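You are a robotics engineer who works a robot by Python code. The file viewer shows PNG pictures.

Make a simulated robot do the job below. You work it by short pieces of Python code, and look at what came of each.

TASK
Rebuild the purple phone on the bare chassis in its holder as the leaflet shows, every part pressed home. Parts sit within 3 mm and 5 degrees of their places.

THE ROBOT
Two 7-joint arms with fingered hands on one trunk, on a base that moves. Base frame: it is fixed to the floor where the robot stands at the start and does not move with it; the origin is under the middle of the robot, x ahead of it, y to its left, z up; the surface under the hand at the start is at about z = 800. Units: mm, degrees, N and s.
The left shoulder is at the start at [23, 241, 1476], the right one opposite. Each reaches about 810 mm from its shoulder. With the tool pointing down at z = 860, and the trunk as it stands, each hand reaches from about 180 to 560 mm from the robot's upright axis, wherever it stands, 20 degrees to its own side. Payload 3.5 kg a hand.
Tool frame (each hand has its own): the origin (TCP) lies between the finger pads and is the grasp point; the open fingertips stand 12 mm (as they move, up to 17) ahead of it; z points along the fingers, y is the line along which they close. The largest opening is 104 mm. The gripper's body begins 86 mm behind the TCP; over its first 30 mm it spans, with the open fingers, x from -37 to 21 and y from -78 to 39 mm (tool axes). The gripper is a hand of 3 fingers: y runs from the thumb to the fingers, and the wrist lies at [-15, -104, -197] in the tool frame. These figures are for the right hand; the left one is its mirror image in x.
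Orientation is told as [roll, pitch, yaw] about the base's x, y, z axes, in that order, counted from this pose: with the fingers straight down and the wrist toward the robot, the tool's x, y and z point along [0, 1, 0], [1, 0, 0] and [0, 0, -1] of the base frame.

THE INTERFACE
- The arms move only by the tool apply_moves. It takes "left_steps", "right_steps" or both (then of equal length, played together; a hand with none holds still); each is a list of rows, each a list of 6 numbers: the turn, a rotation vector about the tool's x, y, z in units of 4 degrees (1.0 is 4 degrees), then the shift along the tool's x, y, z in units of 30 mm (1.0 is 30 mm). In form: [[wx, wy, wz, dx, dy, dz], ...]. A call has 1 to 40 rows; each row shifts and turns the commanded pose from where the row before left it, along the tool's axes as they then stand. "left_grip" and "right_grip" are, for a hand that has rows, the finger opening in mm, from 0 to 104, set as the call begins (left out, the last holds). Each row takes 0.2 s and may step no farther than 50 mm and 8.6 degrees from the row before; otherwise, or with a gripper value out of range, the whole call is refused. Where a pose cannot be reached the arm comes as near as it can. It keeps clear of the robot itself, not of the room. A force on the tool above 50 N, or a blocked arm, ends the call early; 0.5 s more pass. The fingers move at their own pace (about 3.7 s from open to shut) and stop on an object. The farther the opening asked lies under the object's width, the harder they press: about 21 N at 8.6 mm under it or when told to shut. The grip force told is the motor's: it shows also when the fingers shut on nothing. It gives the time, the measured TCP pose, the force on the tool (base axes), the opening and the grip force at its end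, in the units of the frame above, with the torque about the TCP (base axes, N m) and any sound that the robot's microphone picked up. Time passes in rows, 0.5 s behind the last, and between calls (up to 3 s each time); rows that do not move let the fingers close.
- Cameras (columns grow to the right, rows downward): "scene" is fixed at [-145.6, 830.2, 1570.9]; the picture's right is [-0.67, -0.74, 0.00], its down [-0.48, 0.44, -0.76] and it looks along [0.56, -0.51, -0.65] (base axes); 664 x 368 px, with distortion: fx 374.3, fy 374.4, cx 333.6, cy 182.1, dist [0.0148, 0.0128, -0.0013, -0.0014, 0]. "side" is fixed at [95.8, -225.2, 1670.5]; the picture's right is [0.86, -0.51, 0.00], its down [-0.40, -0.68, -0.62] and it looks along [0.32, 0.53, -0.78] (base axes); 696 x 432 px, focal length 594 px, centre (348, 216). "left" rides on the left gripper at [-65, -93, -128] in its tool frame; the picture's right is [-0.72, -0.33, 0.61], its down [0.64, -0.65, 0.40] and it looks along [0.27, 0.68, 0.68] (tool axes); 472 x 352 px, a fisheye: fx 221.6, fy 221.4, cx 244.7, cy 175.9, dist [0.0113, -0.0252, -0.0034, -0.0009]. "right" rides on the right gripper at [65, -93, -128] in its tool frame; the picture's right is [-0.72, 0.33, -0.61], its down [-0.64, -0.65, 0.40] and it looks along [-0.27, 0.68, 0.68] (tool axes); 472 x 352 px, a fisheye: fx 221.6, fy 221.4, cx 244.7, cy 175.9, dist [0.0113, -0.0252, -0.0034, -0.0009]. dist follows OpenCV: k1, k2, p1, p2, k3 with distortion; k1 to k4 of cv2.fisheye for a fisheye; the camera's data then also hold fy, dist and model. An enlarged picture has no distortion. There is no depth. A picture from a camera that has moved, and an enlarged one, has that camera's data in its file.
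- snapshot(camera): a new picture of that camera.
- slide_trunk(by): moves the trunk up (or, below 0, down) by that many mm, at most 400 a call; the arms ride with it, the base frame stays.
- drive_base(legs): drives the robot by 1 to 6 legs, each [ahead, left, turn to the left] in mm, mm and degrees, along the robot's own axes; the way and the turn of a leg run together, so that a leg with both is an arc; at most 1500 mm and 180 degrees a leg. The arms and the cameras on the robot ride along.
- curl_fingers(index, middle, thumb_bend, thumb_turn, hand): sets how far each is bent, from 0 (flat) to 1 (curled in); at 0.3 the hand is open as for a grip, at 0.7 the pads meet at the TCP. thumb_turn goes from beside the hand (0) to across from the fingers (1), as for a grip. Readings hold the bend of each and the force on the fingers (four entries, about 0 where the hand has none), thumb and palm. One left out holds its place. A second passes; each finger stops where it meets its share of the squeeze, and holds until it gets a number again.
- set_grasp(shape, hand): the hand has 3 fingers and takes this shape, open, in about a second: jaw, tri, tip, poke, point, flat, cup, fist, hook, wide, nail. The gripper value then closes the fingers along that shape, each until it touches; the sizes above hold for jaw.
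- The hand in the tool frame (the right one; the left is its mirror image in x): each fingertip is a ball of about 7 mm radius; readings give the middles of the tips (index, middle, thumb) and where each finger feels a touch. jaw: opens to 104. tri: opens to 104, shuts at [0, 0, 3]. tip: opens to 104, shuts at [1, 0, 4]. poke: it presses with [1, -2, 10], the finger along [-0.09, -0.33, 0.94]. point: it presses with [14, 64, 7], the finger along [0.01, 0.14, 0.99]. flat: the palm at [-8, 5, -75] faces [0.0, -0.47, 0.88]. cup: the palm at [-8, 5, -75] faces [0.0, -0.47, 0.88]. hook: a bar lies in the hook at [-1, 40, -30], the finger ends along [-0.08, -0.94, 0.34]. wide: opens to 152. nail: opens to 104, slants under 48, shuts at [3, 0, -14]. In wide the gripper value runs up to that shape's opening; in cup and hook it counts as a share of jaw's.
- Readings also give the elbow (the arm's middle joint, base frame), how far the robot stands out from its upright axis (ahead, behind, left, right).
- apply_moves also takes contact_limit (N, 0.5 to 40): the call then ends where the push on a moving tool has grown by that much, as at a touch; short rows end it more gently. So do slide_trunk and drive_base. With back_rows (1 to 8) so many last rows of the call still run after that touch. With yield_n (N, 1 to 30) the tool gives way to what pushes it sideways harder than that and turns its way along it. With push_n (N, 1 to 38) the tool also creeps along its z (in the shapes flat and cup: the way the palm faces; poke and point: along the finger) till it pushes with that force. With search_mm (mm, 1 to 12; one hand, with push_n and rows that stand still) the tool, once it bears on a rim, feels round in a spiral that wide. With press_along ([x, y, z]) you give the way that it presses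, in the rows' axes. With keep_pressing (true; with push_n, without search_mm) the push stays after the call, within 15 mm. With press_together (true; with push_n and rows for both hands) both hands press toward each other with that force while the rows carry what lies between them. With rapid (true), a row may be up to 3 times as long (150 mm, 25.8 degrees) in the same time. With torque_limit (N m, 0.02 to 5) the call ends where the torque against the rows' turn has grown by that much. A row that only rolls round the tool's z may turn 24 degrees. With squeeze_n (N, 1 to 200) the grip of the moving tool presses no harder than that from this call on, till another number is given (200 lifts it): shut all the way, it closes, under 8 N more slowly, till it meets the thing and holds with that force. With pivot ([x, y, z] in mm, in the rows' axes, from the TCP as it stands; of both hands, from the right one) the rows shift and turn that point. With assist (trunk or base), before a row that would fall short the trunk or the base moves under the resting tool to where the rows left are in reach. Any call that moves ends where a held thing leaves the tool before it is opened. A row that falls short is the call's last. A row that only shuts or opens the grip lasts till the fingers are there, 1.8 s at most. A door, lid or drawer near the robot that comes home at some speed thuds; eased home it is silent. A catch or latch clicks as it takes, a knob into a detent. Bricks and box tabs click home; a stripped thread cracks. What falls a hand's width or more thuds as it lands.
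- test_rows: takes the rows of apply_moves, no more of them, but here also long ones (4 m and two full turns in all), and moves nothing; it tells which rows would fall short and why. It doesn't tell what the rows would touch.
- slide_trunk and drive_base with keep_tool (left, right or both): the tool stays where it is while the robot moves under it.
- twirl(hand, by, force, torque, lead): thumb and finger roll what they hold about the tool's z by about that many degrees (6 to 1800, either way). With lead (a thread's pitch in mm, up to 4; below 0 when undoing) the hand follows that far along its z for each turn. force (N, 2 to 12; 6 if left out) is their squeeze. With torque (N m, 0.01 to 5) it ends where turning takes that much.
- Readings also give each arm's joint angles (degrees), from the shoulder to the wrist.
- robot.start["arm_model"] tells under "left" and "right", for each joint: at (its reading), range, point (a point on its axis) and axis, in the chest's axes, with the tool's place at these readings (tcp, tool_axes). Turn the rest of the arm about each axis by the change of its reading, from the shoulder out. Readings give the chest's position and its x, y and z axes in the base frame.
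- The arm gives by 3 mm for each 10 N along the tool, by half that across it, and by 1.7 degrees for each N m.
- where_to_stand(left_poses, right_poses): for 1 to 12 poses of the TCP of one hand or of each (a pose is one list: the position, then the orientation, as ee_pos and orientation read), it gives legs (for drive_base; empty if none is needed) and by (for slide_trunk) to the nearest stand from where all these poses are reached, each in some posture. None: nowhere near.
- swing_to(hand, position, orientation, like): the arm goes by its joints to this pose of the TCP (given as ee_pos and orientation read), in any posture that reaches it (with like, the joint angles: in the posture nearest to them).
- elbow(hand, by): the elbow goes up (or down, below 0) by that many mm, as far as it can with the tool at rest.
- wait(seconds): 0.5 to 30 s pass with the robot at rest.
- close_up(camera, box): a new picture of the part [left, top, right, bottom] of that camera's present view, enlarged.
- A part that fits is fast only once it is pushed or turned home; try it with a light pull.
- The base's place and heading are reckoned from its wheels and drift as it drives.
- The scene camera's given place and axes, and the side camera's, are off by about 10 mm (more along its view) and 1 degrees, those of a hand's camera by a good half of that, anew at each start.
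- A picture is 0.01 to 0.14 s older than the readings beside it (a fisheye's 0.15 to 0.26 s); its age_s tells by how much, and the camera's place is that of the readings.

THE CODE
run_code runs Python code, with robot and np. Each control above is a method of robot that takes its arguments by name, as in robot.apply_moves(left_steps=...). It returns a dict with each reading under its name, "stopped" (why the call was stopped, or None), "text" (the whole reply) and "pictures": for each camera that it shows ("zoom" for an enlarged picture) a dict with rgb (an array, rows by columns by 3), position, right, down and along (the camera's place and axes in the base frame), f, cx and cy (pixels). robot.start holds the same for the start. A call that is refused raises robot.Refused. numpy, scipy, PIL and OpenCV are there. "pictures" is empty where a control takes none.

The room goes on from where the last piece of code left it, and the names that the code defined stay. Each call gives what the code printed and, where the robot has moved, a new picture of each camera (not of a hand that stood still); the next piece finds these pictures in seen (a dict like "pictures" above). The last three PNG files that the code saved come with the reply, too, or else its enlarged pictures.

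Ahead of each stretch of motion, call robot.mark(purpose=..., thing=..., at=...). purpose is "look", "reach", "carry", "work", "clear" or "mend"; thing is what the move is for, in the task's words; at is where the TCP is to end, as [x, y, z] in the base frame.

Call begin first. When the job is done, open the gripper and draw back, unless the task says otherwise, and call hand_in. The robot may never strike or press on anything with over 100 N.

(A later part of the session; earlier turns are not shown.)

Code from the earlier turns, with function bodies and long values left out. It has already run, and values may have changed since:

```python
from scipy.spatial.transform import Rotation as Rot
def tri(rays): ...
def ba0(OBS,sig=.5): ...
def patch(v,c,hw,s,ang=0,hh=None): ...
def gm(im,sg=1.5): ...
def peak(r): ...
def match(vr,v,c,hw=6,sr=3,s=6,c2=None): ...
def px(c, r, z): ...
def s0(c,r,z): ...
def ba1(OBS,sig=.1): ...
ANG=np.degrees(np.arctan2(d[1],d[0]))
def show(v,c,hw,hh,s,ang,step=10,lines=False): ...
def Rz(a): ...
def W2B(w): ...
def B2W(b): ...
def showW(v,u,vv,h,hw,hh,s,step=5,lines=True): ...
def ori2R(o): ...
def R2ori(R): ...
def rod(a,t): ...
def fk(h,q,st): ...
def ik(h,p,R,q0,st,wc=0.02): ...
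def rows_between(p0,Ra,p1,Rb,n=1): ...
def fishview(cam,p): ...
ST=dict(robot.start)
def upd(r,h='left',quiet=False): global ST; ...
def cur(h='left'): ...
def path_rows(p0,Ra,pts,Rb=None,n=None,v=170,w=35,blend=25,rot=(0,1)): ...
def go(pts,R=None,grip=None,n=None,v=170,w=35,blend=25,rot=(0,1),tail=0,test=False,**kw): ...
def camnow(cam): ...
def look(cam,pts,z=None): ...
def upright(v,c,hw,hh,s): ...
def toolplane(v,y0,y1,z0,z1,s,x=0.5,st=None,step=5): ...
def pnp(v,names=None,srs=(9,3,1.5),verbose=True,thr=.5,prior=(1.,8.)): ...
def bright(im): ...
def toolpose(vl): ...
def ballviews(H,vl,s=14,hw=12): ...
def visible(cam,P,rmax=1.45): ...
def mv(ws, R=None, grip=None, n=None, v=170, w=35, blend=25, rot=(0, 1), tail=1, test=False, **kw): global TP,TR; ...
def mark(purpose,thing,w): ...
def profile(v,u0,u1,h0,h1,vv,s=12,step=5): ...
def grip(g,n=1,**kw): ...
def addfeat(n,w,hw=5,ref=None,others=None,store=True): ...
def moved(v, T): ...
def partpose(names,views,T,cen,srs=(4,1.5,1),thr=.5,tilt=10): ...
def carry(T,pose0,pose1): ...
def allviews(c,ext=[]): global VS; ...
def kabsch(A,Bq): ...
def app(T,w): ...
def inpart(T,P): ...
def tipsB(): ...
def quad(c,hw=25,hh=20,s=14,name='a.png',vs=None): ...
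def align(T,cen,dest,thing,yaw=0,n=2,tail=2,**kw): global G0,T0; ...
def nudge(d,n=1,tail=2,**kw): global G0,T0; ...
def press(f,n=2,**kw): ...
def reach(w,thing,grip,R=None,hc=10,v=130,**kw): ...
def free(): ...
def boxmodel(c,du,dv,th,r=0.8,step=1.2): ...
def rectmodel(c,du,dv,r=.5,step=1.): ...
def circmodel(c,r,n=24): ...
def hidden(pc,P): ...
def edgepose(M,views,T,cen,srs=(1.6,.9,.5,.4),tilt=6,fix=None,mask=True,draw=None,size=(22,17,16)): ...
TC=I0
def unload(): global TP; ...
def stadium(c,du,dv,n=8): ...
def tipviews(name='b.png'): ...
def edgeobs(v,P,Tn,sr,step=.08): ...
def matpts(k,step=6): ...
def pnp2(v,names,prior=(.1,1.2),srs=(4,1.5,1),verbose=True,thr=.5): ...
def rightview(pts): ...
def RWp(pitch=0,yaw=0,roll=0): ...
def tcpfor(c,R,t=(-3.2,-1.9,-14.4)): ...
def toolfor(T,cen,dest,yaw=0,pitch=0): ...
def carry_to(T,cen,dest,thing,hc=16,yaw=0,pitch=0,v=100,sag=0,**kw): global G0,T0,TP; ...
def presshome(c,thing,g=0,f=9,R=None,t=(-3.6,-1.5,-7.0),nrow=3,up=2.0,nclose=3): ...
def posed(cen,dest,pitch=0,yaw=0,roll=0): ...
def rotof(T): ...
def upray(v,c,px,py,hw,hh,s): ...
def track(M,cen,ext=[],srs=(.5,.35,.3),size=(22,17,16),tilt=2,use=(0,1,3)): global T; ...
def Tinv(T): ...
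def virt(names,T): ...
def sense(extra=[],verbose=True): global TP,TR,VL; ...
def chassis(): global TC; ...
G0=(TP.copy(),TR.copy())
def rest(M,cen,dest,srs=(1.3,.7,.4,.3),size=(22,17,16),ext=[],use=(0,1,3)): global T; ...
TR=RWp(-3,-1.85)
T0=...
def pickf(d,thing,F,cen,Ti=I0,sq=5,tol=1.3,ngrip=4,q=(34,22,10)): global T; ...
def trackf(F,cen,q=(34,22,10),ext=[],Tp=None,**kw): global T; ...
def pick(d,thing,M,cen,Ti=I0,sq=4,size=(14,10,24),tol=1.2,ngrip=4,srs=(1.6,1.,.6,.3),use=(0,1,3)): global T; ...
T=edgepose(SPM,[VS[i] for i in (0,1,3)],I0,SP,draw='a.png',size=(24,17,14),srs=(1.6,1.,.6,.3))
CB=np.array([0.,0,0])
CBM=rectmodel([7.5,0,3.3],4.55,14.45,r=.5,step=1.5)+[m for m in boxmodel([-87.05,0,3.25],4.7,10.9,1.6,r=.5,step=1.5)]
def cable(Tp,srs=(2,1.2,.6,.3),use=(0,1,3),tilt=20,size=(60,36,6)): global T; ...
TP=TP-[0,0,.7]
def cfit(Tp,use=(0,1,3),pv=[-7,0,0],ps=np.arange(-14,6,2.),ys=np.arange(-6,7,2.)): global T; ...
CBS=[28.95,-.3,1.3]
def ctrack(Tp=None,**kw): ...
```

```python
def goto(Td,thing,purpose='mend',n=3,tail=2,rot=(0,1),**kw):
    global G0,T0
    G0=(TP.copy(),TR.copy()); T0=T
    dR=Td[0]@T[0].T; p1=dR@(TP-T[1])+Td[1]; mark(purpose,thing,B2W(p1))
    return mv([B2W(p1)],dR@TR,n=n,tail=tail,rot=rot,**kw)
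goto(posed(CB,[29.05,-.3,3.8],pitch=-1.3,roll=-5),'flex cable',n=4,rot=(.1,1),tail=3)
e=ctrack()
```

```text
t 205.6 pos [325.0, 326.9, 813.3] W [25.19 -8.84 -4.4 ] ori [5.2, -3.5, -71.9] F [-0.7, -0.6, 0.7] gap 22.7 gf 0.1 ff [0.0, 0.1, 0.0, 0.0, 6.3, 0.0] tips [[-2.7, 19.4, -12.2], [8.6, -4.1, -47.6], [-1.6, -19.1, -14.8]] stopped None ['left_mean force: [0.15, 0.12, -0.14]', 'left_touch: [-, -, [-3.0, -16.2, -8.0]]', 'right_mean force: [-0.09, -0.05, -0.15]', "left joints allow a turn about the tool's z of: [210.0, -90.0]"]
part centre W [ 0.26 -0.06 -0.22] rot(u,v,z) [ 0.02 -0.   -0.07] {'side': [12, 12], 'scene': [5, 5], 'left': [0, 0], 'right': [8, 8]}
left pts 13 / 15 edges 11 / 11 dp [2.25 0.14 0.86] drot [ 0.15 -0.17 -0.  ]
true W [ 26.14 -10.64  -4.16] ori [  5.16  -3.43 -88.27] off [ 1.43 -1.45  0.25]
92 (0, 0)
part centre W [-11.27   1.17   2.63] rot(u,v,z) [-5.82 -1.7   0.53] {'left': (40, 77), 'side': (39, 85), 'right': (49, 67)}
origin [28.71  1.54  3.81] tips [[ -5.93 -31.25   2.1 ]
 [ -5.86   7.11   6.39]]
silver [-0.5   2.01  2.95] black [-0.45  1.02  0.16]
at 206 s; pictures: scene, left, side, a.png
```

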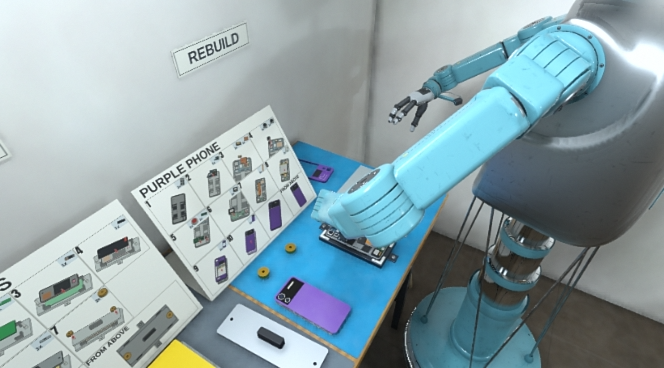

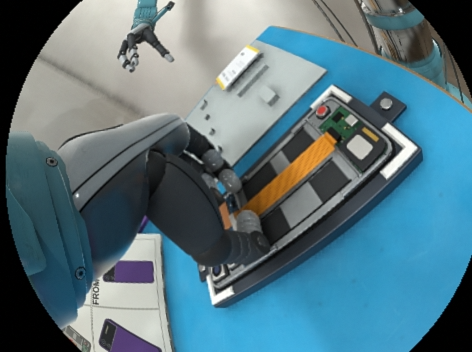

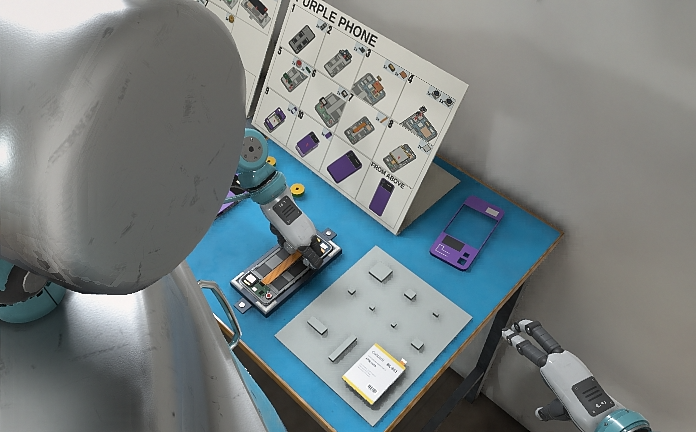

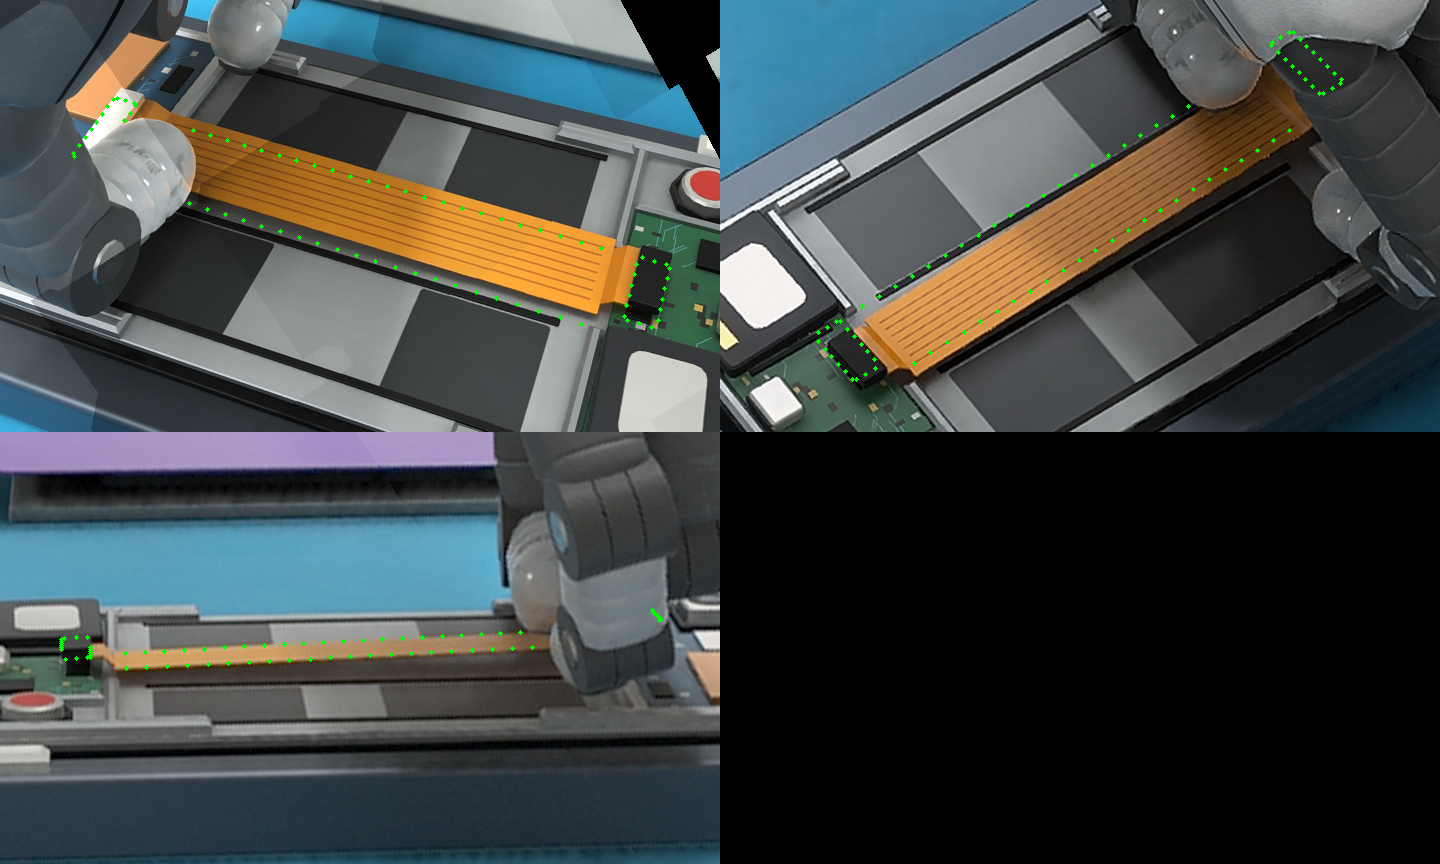

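```python
def cfit(Tp,use=(0,1,3),pv=[-7,0,0],ps=[-1.5,0,1.5],ys=[-2,-1,0,1,2],dvs=np.arange(-4,4.1,1),dhs=[-1.5,0,1.5]):
    global T
    X=W2B(np.array([[x,y,0] for x in np.linspace(-79,-18,14) for y in(-7,0,7)])); c=W2B(app(Tp,pv)); C=[]
    for p in ps:
        for y in ys:
            dR=Rz(ANG+y)@Rot.from_euler('y',p,degrees=True).as_matrix()@Rz(-ANG)
            for dv in dvs:
                for dh in dhs: C.append((dR@Tp[0],dR@(Tp[1]-c)+c+Rz(ANG)@[0,dv,dh]))
    P=np.array([X@R.T+t for R,t in C]); sc=0
    for i in use:
        im=VS[i].sample(P).astype(float); sc=sc+((im[...,0]-im[...,2])/(im.sum(-1)+20)>.1).sum(1)
    print('score',sc.max(),'of',len(use)*len(X))
    T=edgepose(CBM,[VS[i] for i in use],C[int(sc.argmax())],[-40,0,0],srs=(1.2,.7,.5,.3),tilt=20,draw='a.png',size=(60,36,6)); print('origin',app(T,CB),'tips',inpart(T,tipsB())[::2])
def cerr():
    e=app(T,[7.5,0,0])-app(TC,[36.45,-.3,1.3]),app(T,[-87.05,0,0])-app(TC,[-58.1,-.3,1.3]); print('silver',e[0],'black',e[1]); return e
def ctrack(Tp=None,**kw):
    chassis()
    T1=Tp or carry(T0,G0,(TP,TR)); allviews(app(T1,[-40,0,0]),[app(T1,[x,0,0]) for x in(-85,-62,-18,6)])
    cfit(Tp or carry(T0,G0,(TP,TR)),**kw); return cerr()
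cfit(T); cerr(); quad(app(T,[-82,0,0]),20,14,17,'b.png'); quad(app(T,[-4,4,0]),20,14,17,'c.png')
```

```text
score 126 of 126
part centre W [-11.27  -1.12   3.1 ] rot(u,v,z) [-5.34 -1.78  0.56] {'left': (72, 80), 'side': (53, 85), 'right': (47, 69)}
origin [28.71 -0.72  4.34] tips [[ -5.93 -28.93   2.06]
 [ -5.84   9.47   6.02]]
silver [-0.5  -0.25  3.49] black [-0.45 -1.29  0.56]
at 206 s; pictures: a.png, b.png, c.png
```

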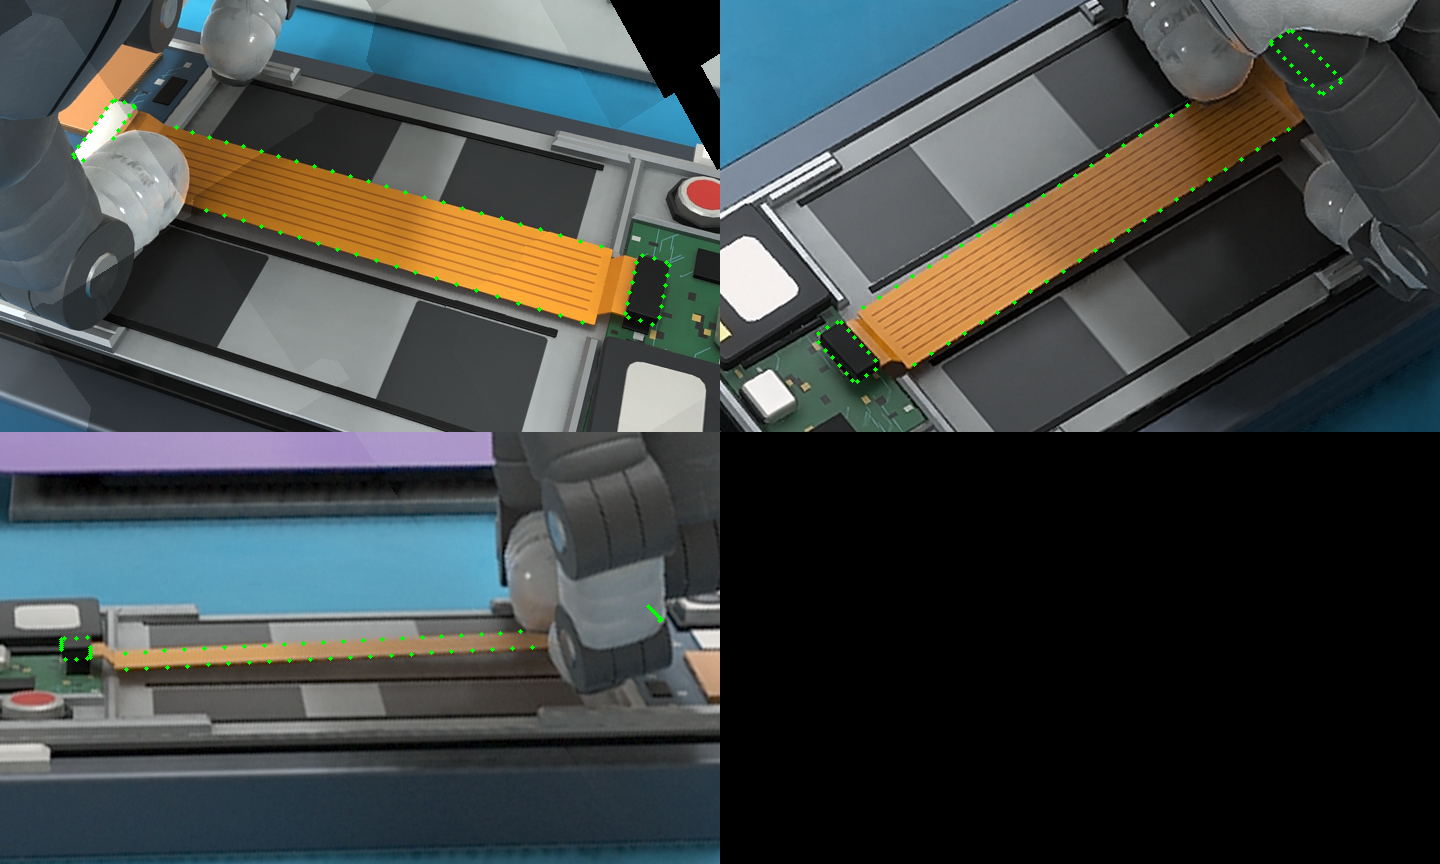

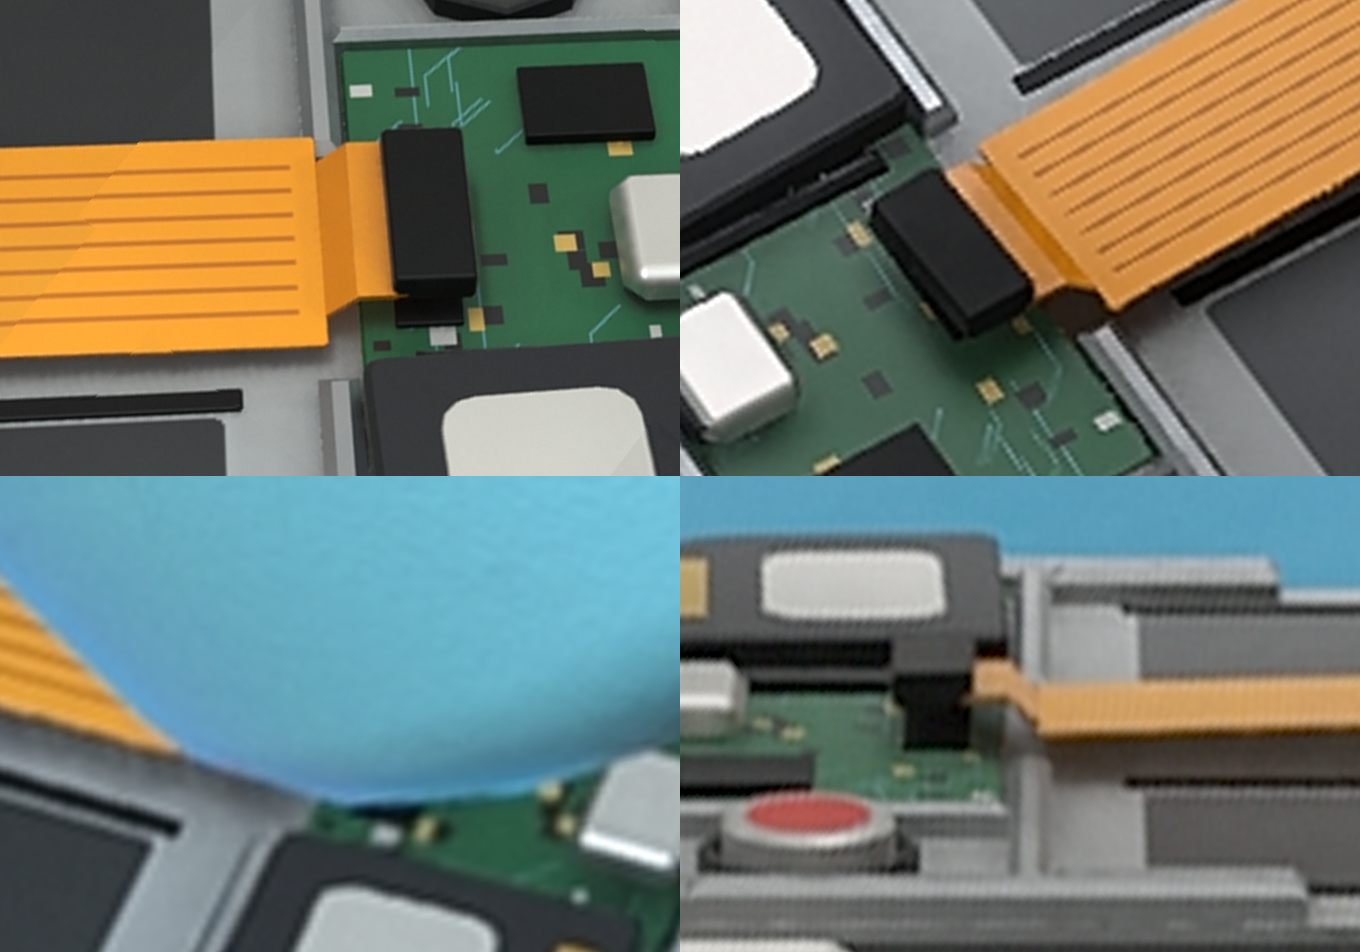

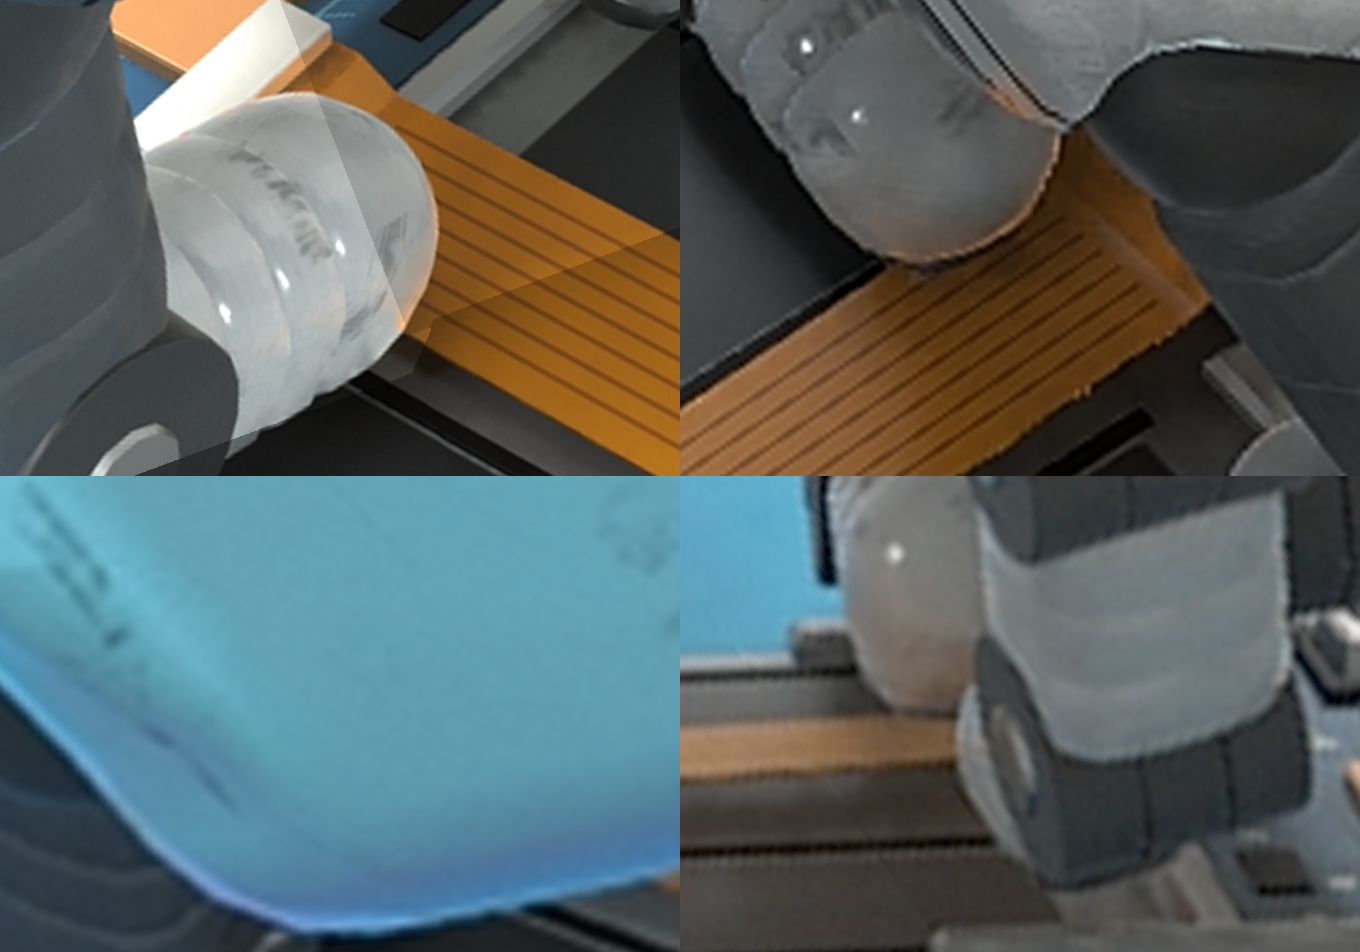

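```python
goto(posed(CB,[31.0,2.5,3.6],pitch=-3.2,roll=-5.3,yaw=.15),'flex cable',n=3,rot=(.4,1),tail=2)
e=ctrack(); quad(app(T,[-82,0,0]),20,14,17,'b.png')
```

```text
t 206.8 pos [325.4, 329.7, 812.2] W [26.38 -6.27 -5.5 ] ori [7.0, -3.6, -72.4] F [-1.1, -0.3, -0.3] gap 22.8 gf 0.1 ff [0.0, 0.0, 0.0, 0.0, 5.5, 0.1] tips [[-2.7, 19.4, -12.2], [8.6, -4.1, -47.6], [-2.6, -20.0, -14.6]] stopped None ['left_mean force: [-0.97, -0.98, 0.09]', 'left_touch: [-, -, [-3.2, -16.7, -7.8]]', 'right_mean force: [-0.26, 0.24, 0.26]', "left joints allow a turn about the tool's z of: [210.0, -100.0]"]
part centre W [ 0.46  0.08 -0.24] rot(u,v,z) [ 0.02 -0.   -0.07] {'side': [11, 12], 'scene': [4, 4], 'left': [0, 0], 'right': [9, 9]}
left pts 12 / 17 edges 12 / 12 dp [ 1.99  1.05 -0.04] drot [ 0.04 -0.04 -0.01]
true W [28.65 -8.09 -4.81] ori [  6.89  -3.61 -88.87] off [ 2.7  -1.09  0.69]
score 120 of 126
part centre W [-9.47  0.    2.03] rot(u,v,z) [-3.99 -1.97  3.52] {'left': (74, 80), 'side': (64, 85), 'right': (55, 68)}
origin [30.43  2.45  3.41] tips [[ -7.17 -29.12   2.99]
 [ -5.72  10.24   5.6 ]]
silver [1.   3.18 2.6 ] black [ 1.23 -2.74 -0.65]
at 207 s; pictures: scene, left, side, a.png, b.png
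```

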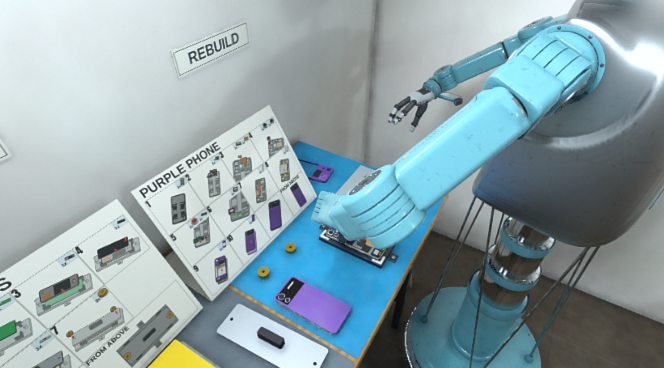

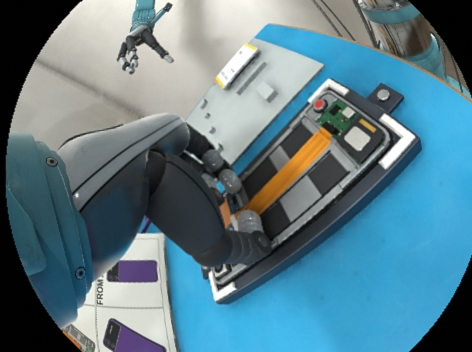

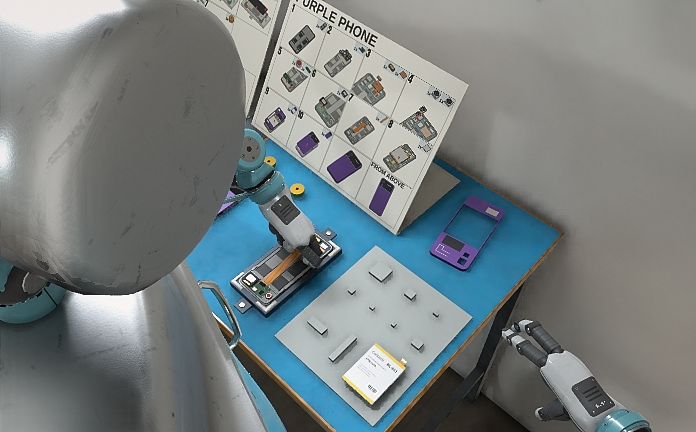

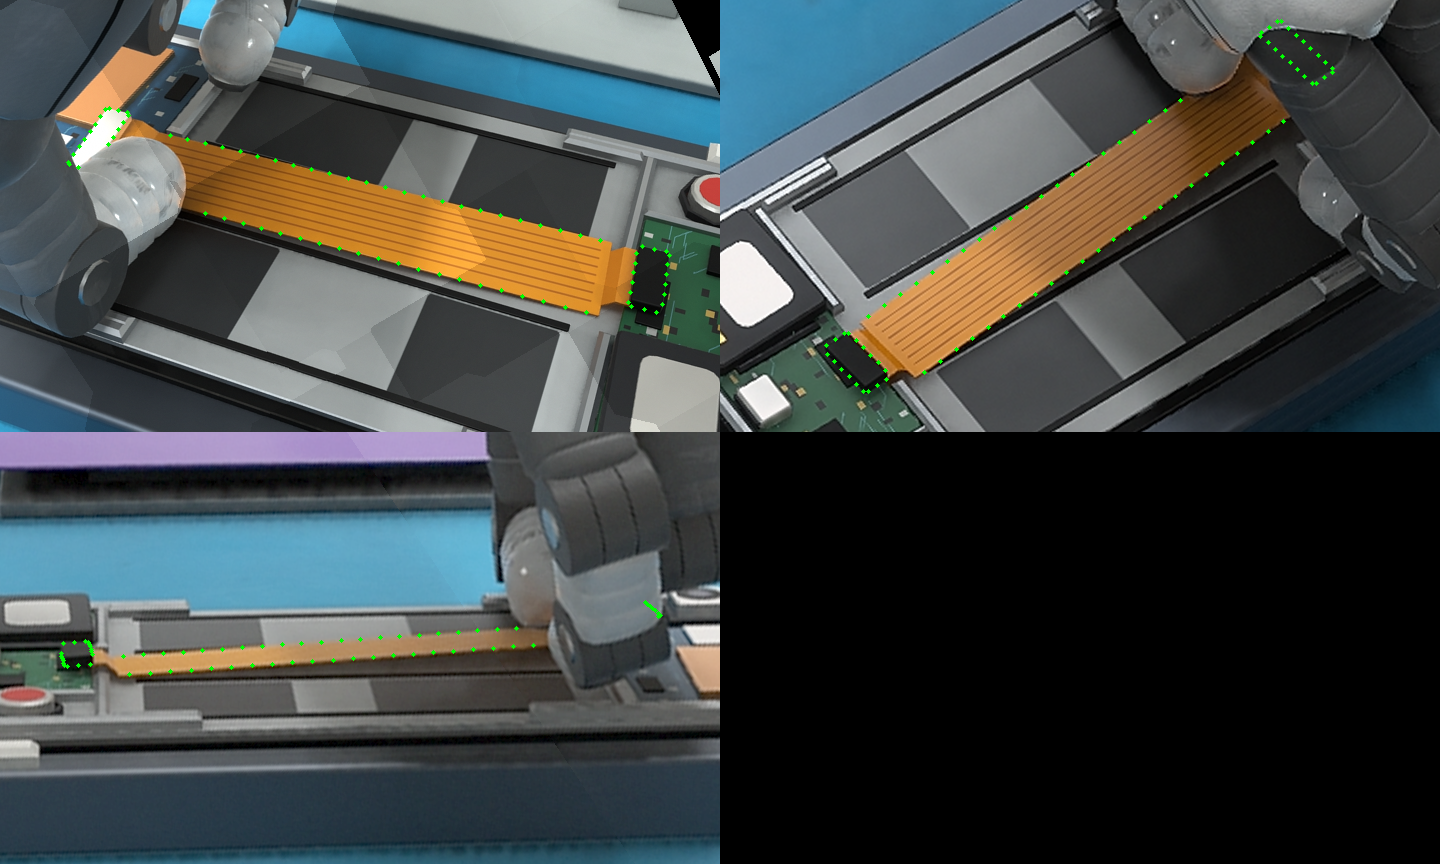

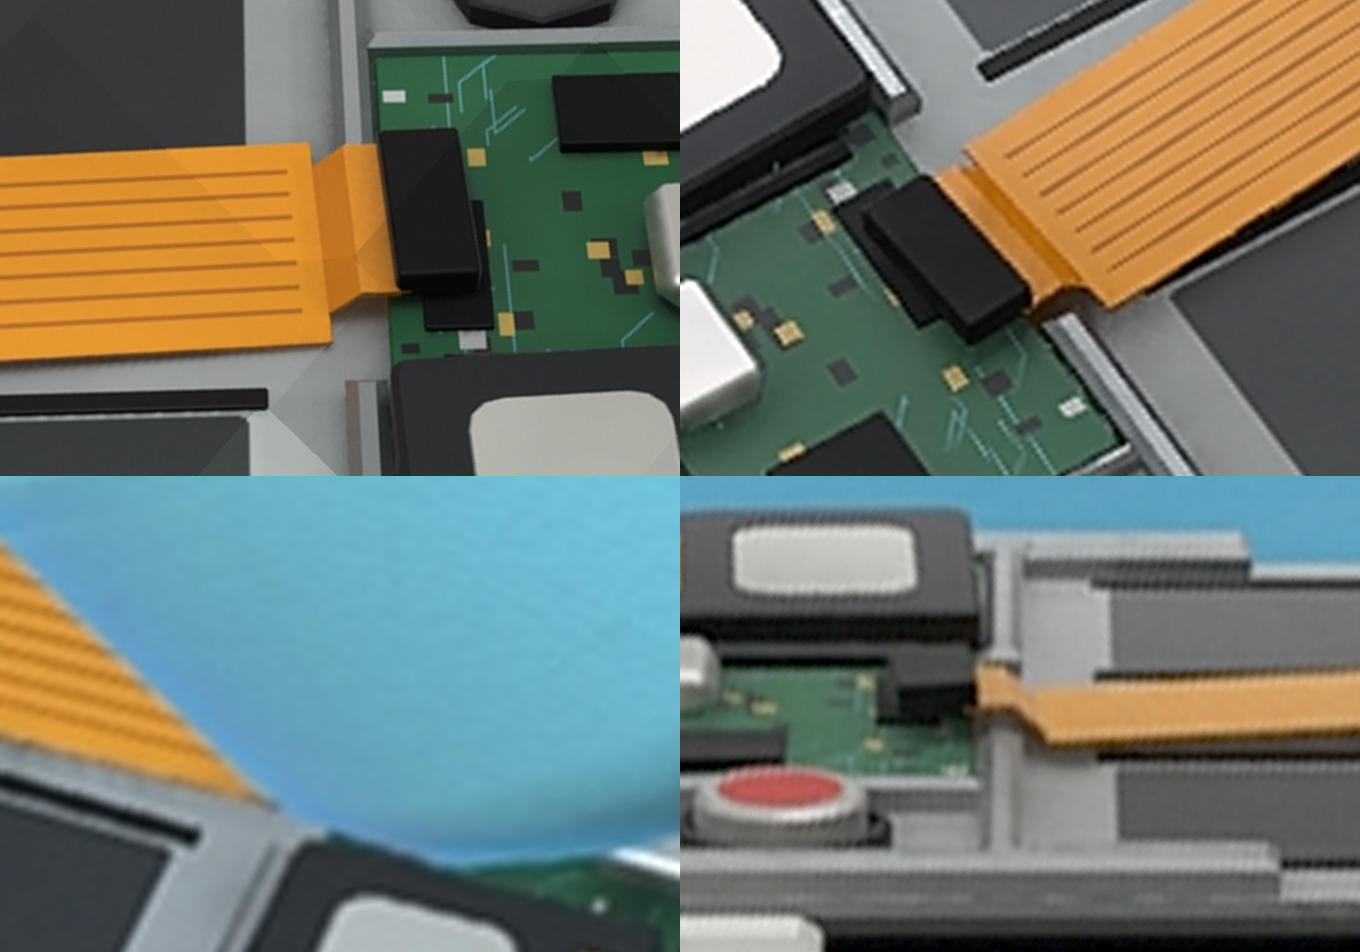

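```python
d=np.array([-9,-.5,0.]); mark('mend','flex cable',B2W(TP)+d)
Tb=T
nudge(d,n=4,tail=2,contact_limit=12)
e=ctrack(Tp=posed(CB,app(Tb,CB)+[-1.3,-1,-1],pitch=-1,yaw=2.5)); quad(app(T,[-82,0,0]),20,14,17,'b.png')
```

```text
t 208.5 pos [317.8, 327.9, 812.7] W [18.58 -5.82 -5.  ] ori [7.0, -3.6, -72.5] F [-0.6, 0.1, -0.4] gap 22.6 gf 0.0 ff [0.0, 0.0, 0.0, 0.0, 0.0, 0.0] tips [[-2.7, 19.4, -12.2], [8.6, -4.1, -47.6], [-2.6, -20.0, -14.6]] stopped None ['left_mean force: [1.47, 1.02, 0.36]', 'right_mean force: [0.28, 0.26, 0.05]', "left joints allow a turn about the tool's z of: [210.0, -220.0]"]
part centre W [-0.38 -0.04 -0.21] rot(u,v,z) [ 0.02 -0.   -0.07] {'side': [11, 11], 'scene': [5, 5], 'left': [0, 0], 'right': [8, 8]}
left pts 12 / 14 edges 13 / 13 dp [ 2.79  0.95 -1.22] drot [ 0.25 -0.19 -0.02]
true W [21.24 -7.64 -5.08] ori [  6.98  -3.46 -88.96] off [ 3.07 -0.98 -0.08]
score 111 of 126
part centre W [-11.32  -1.42   2.36] rot(u,v,z) [-6.79 -1.36  5.2 ] {'left': (49, 83), 'side': (50, 85), 'right': (43, 79)}
origin [28.5   2.21  3.31] tips [[-13.52 -27.84   1.58]
 [-10.85  11.28   6.19]]
silver [-0.1   3.27  2.4 ] black [ 0.32 -5.41  0.15]
at 209 s; pictures: scene, left, side, a.png, b.png
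```

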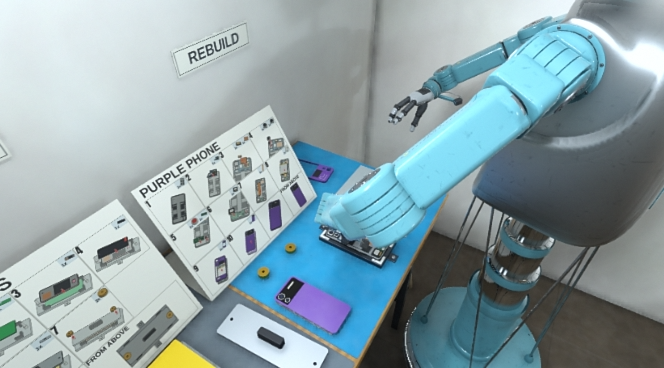

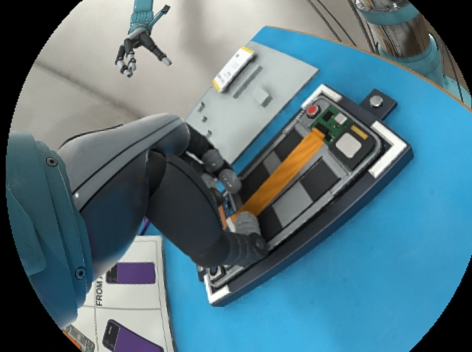

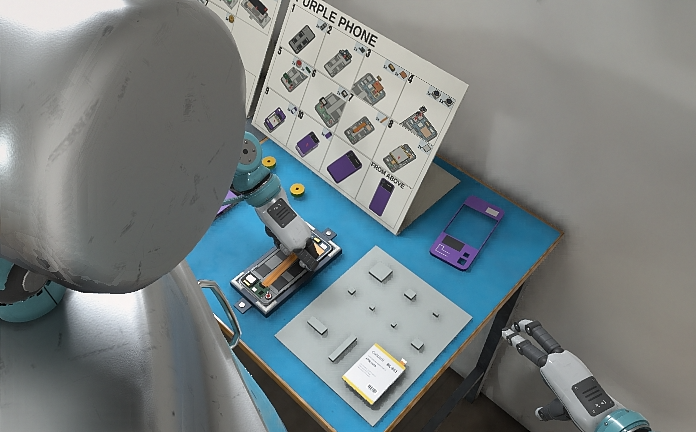

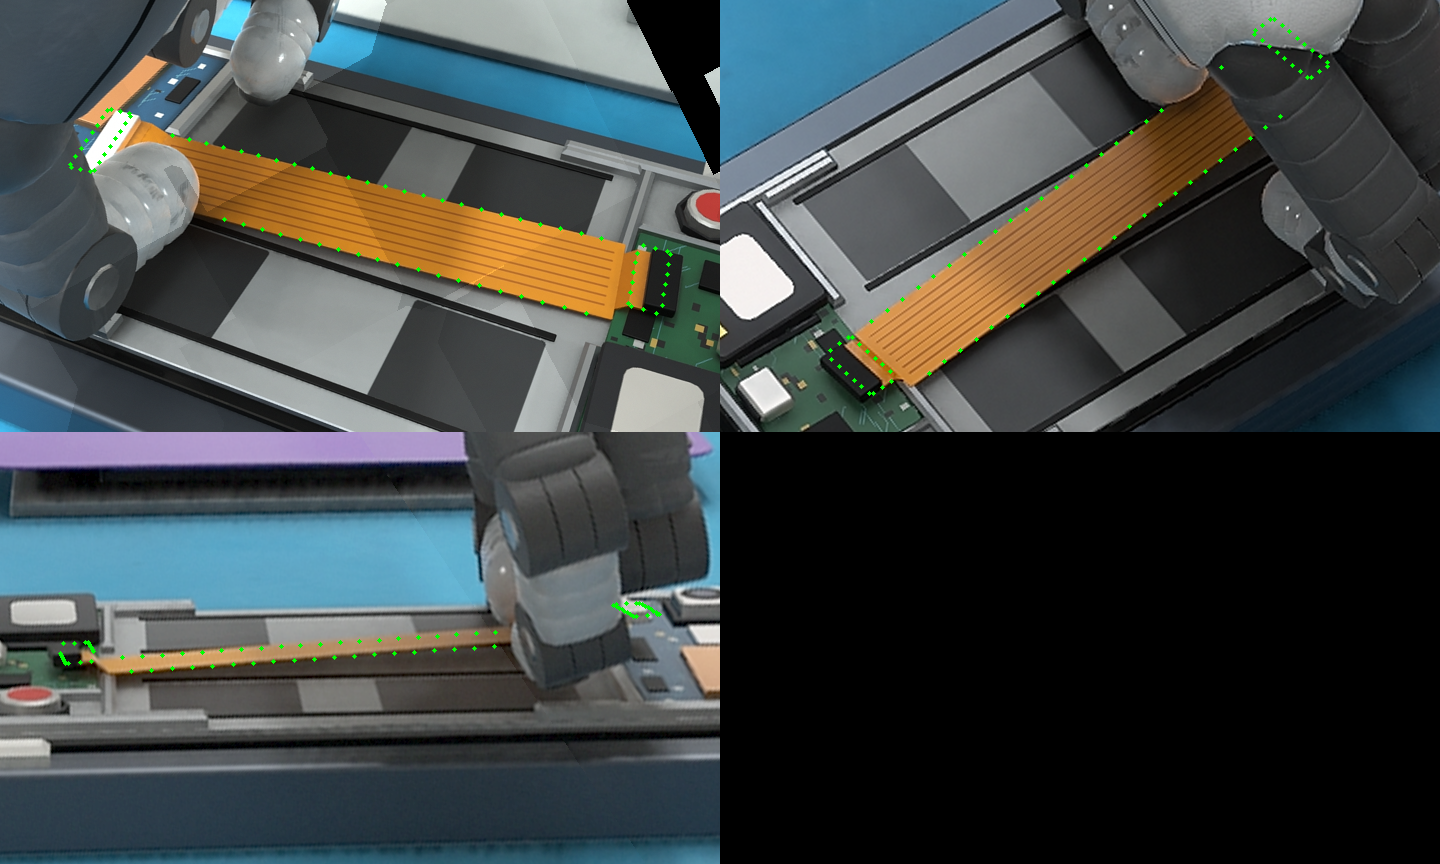

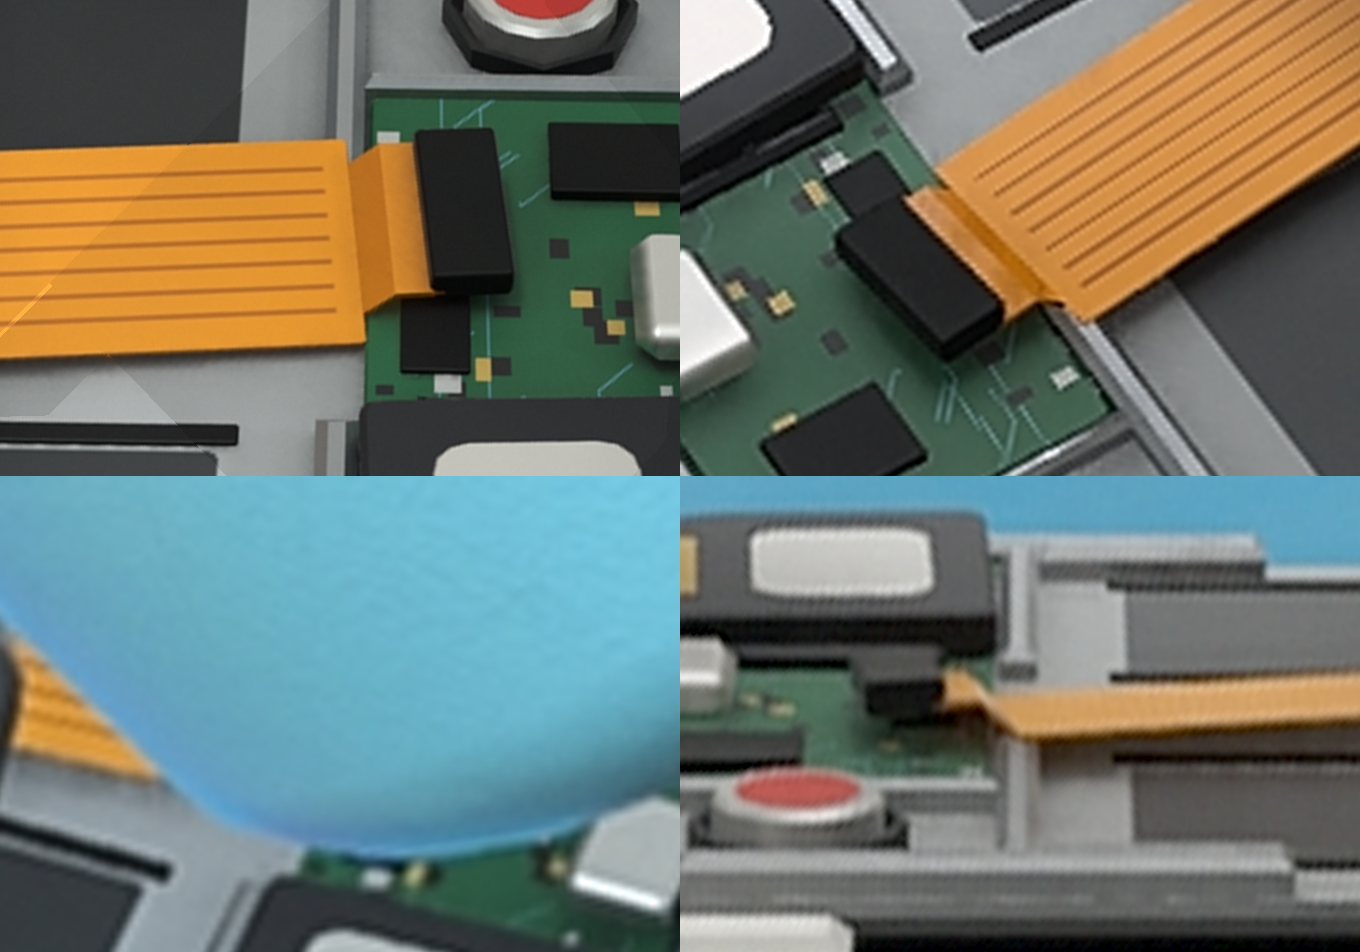

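```python
upd(robot.wait(seconds=.5))
e=ctrack(Tp=(T[0],T[1]+Rz(ANG)@[-2.1,-.2,0])); quad(app(T,[-8,3,0]),22,15,16,'b.png')
```

```text
t 209.0 pos [317.1, 329.1, 810.5] W [18.25 -4.47 -7.2 ] ori [7.0, -3.6, -72.5] F [-0.4, -0.5, 0.6] gap 22.6 gf 0.0 ff [0.0, 0.1, 0.0, 0.0, 0.0, 0.0] tips [[-2.7, 19.4, -12.2], [8.6, -4.1, -47.6], [-1.4, -21.0, -14.5]] stopped None ['left_mean force: [0.33, -0.43, 0.18]', 'right_mean force: [0.1, -0.12, 0.02]']
part centre W [-0.38 -0.06 -0.15] rot(u,v,z) [ 0.02 -0.   -0.07] {'side': [9, 9], 'scene': [5, 5], 'left': [0, 0], 'right': [3, 3]}
left pts 14 / 15 edges 13 / 13 dp [ 1.97 -0.58  0.81] drot [ 0.13 -0.08 -0.05]
true W [19.5  -8.5  -6.32] ori [  6.97  -3.59 -88.92] off [ 2.35 -3.5   0.88]
score 112 of 126
part centre W [-13.37  -1.17   1.25] rot(u,v,z) [ 0.75 -0.19  4.61] {'left': (36, 83), 'side': (26, 85), 'right': (37, 79)}
origin [26.5   2.04  1.38] tips [[-13.11 -28.21   5.68]
 [ -9.61  12.12   5.05]]
silver [-2.09  3.05  0.26] black [-1.78 -4.66 -0.06]
at 209 s; pictures: scene, side, a.png, b.png
```

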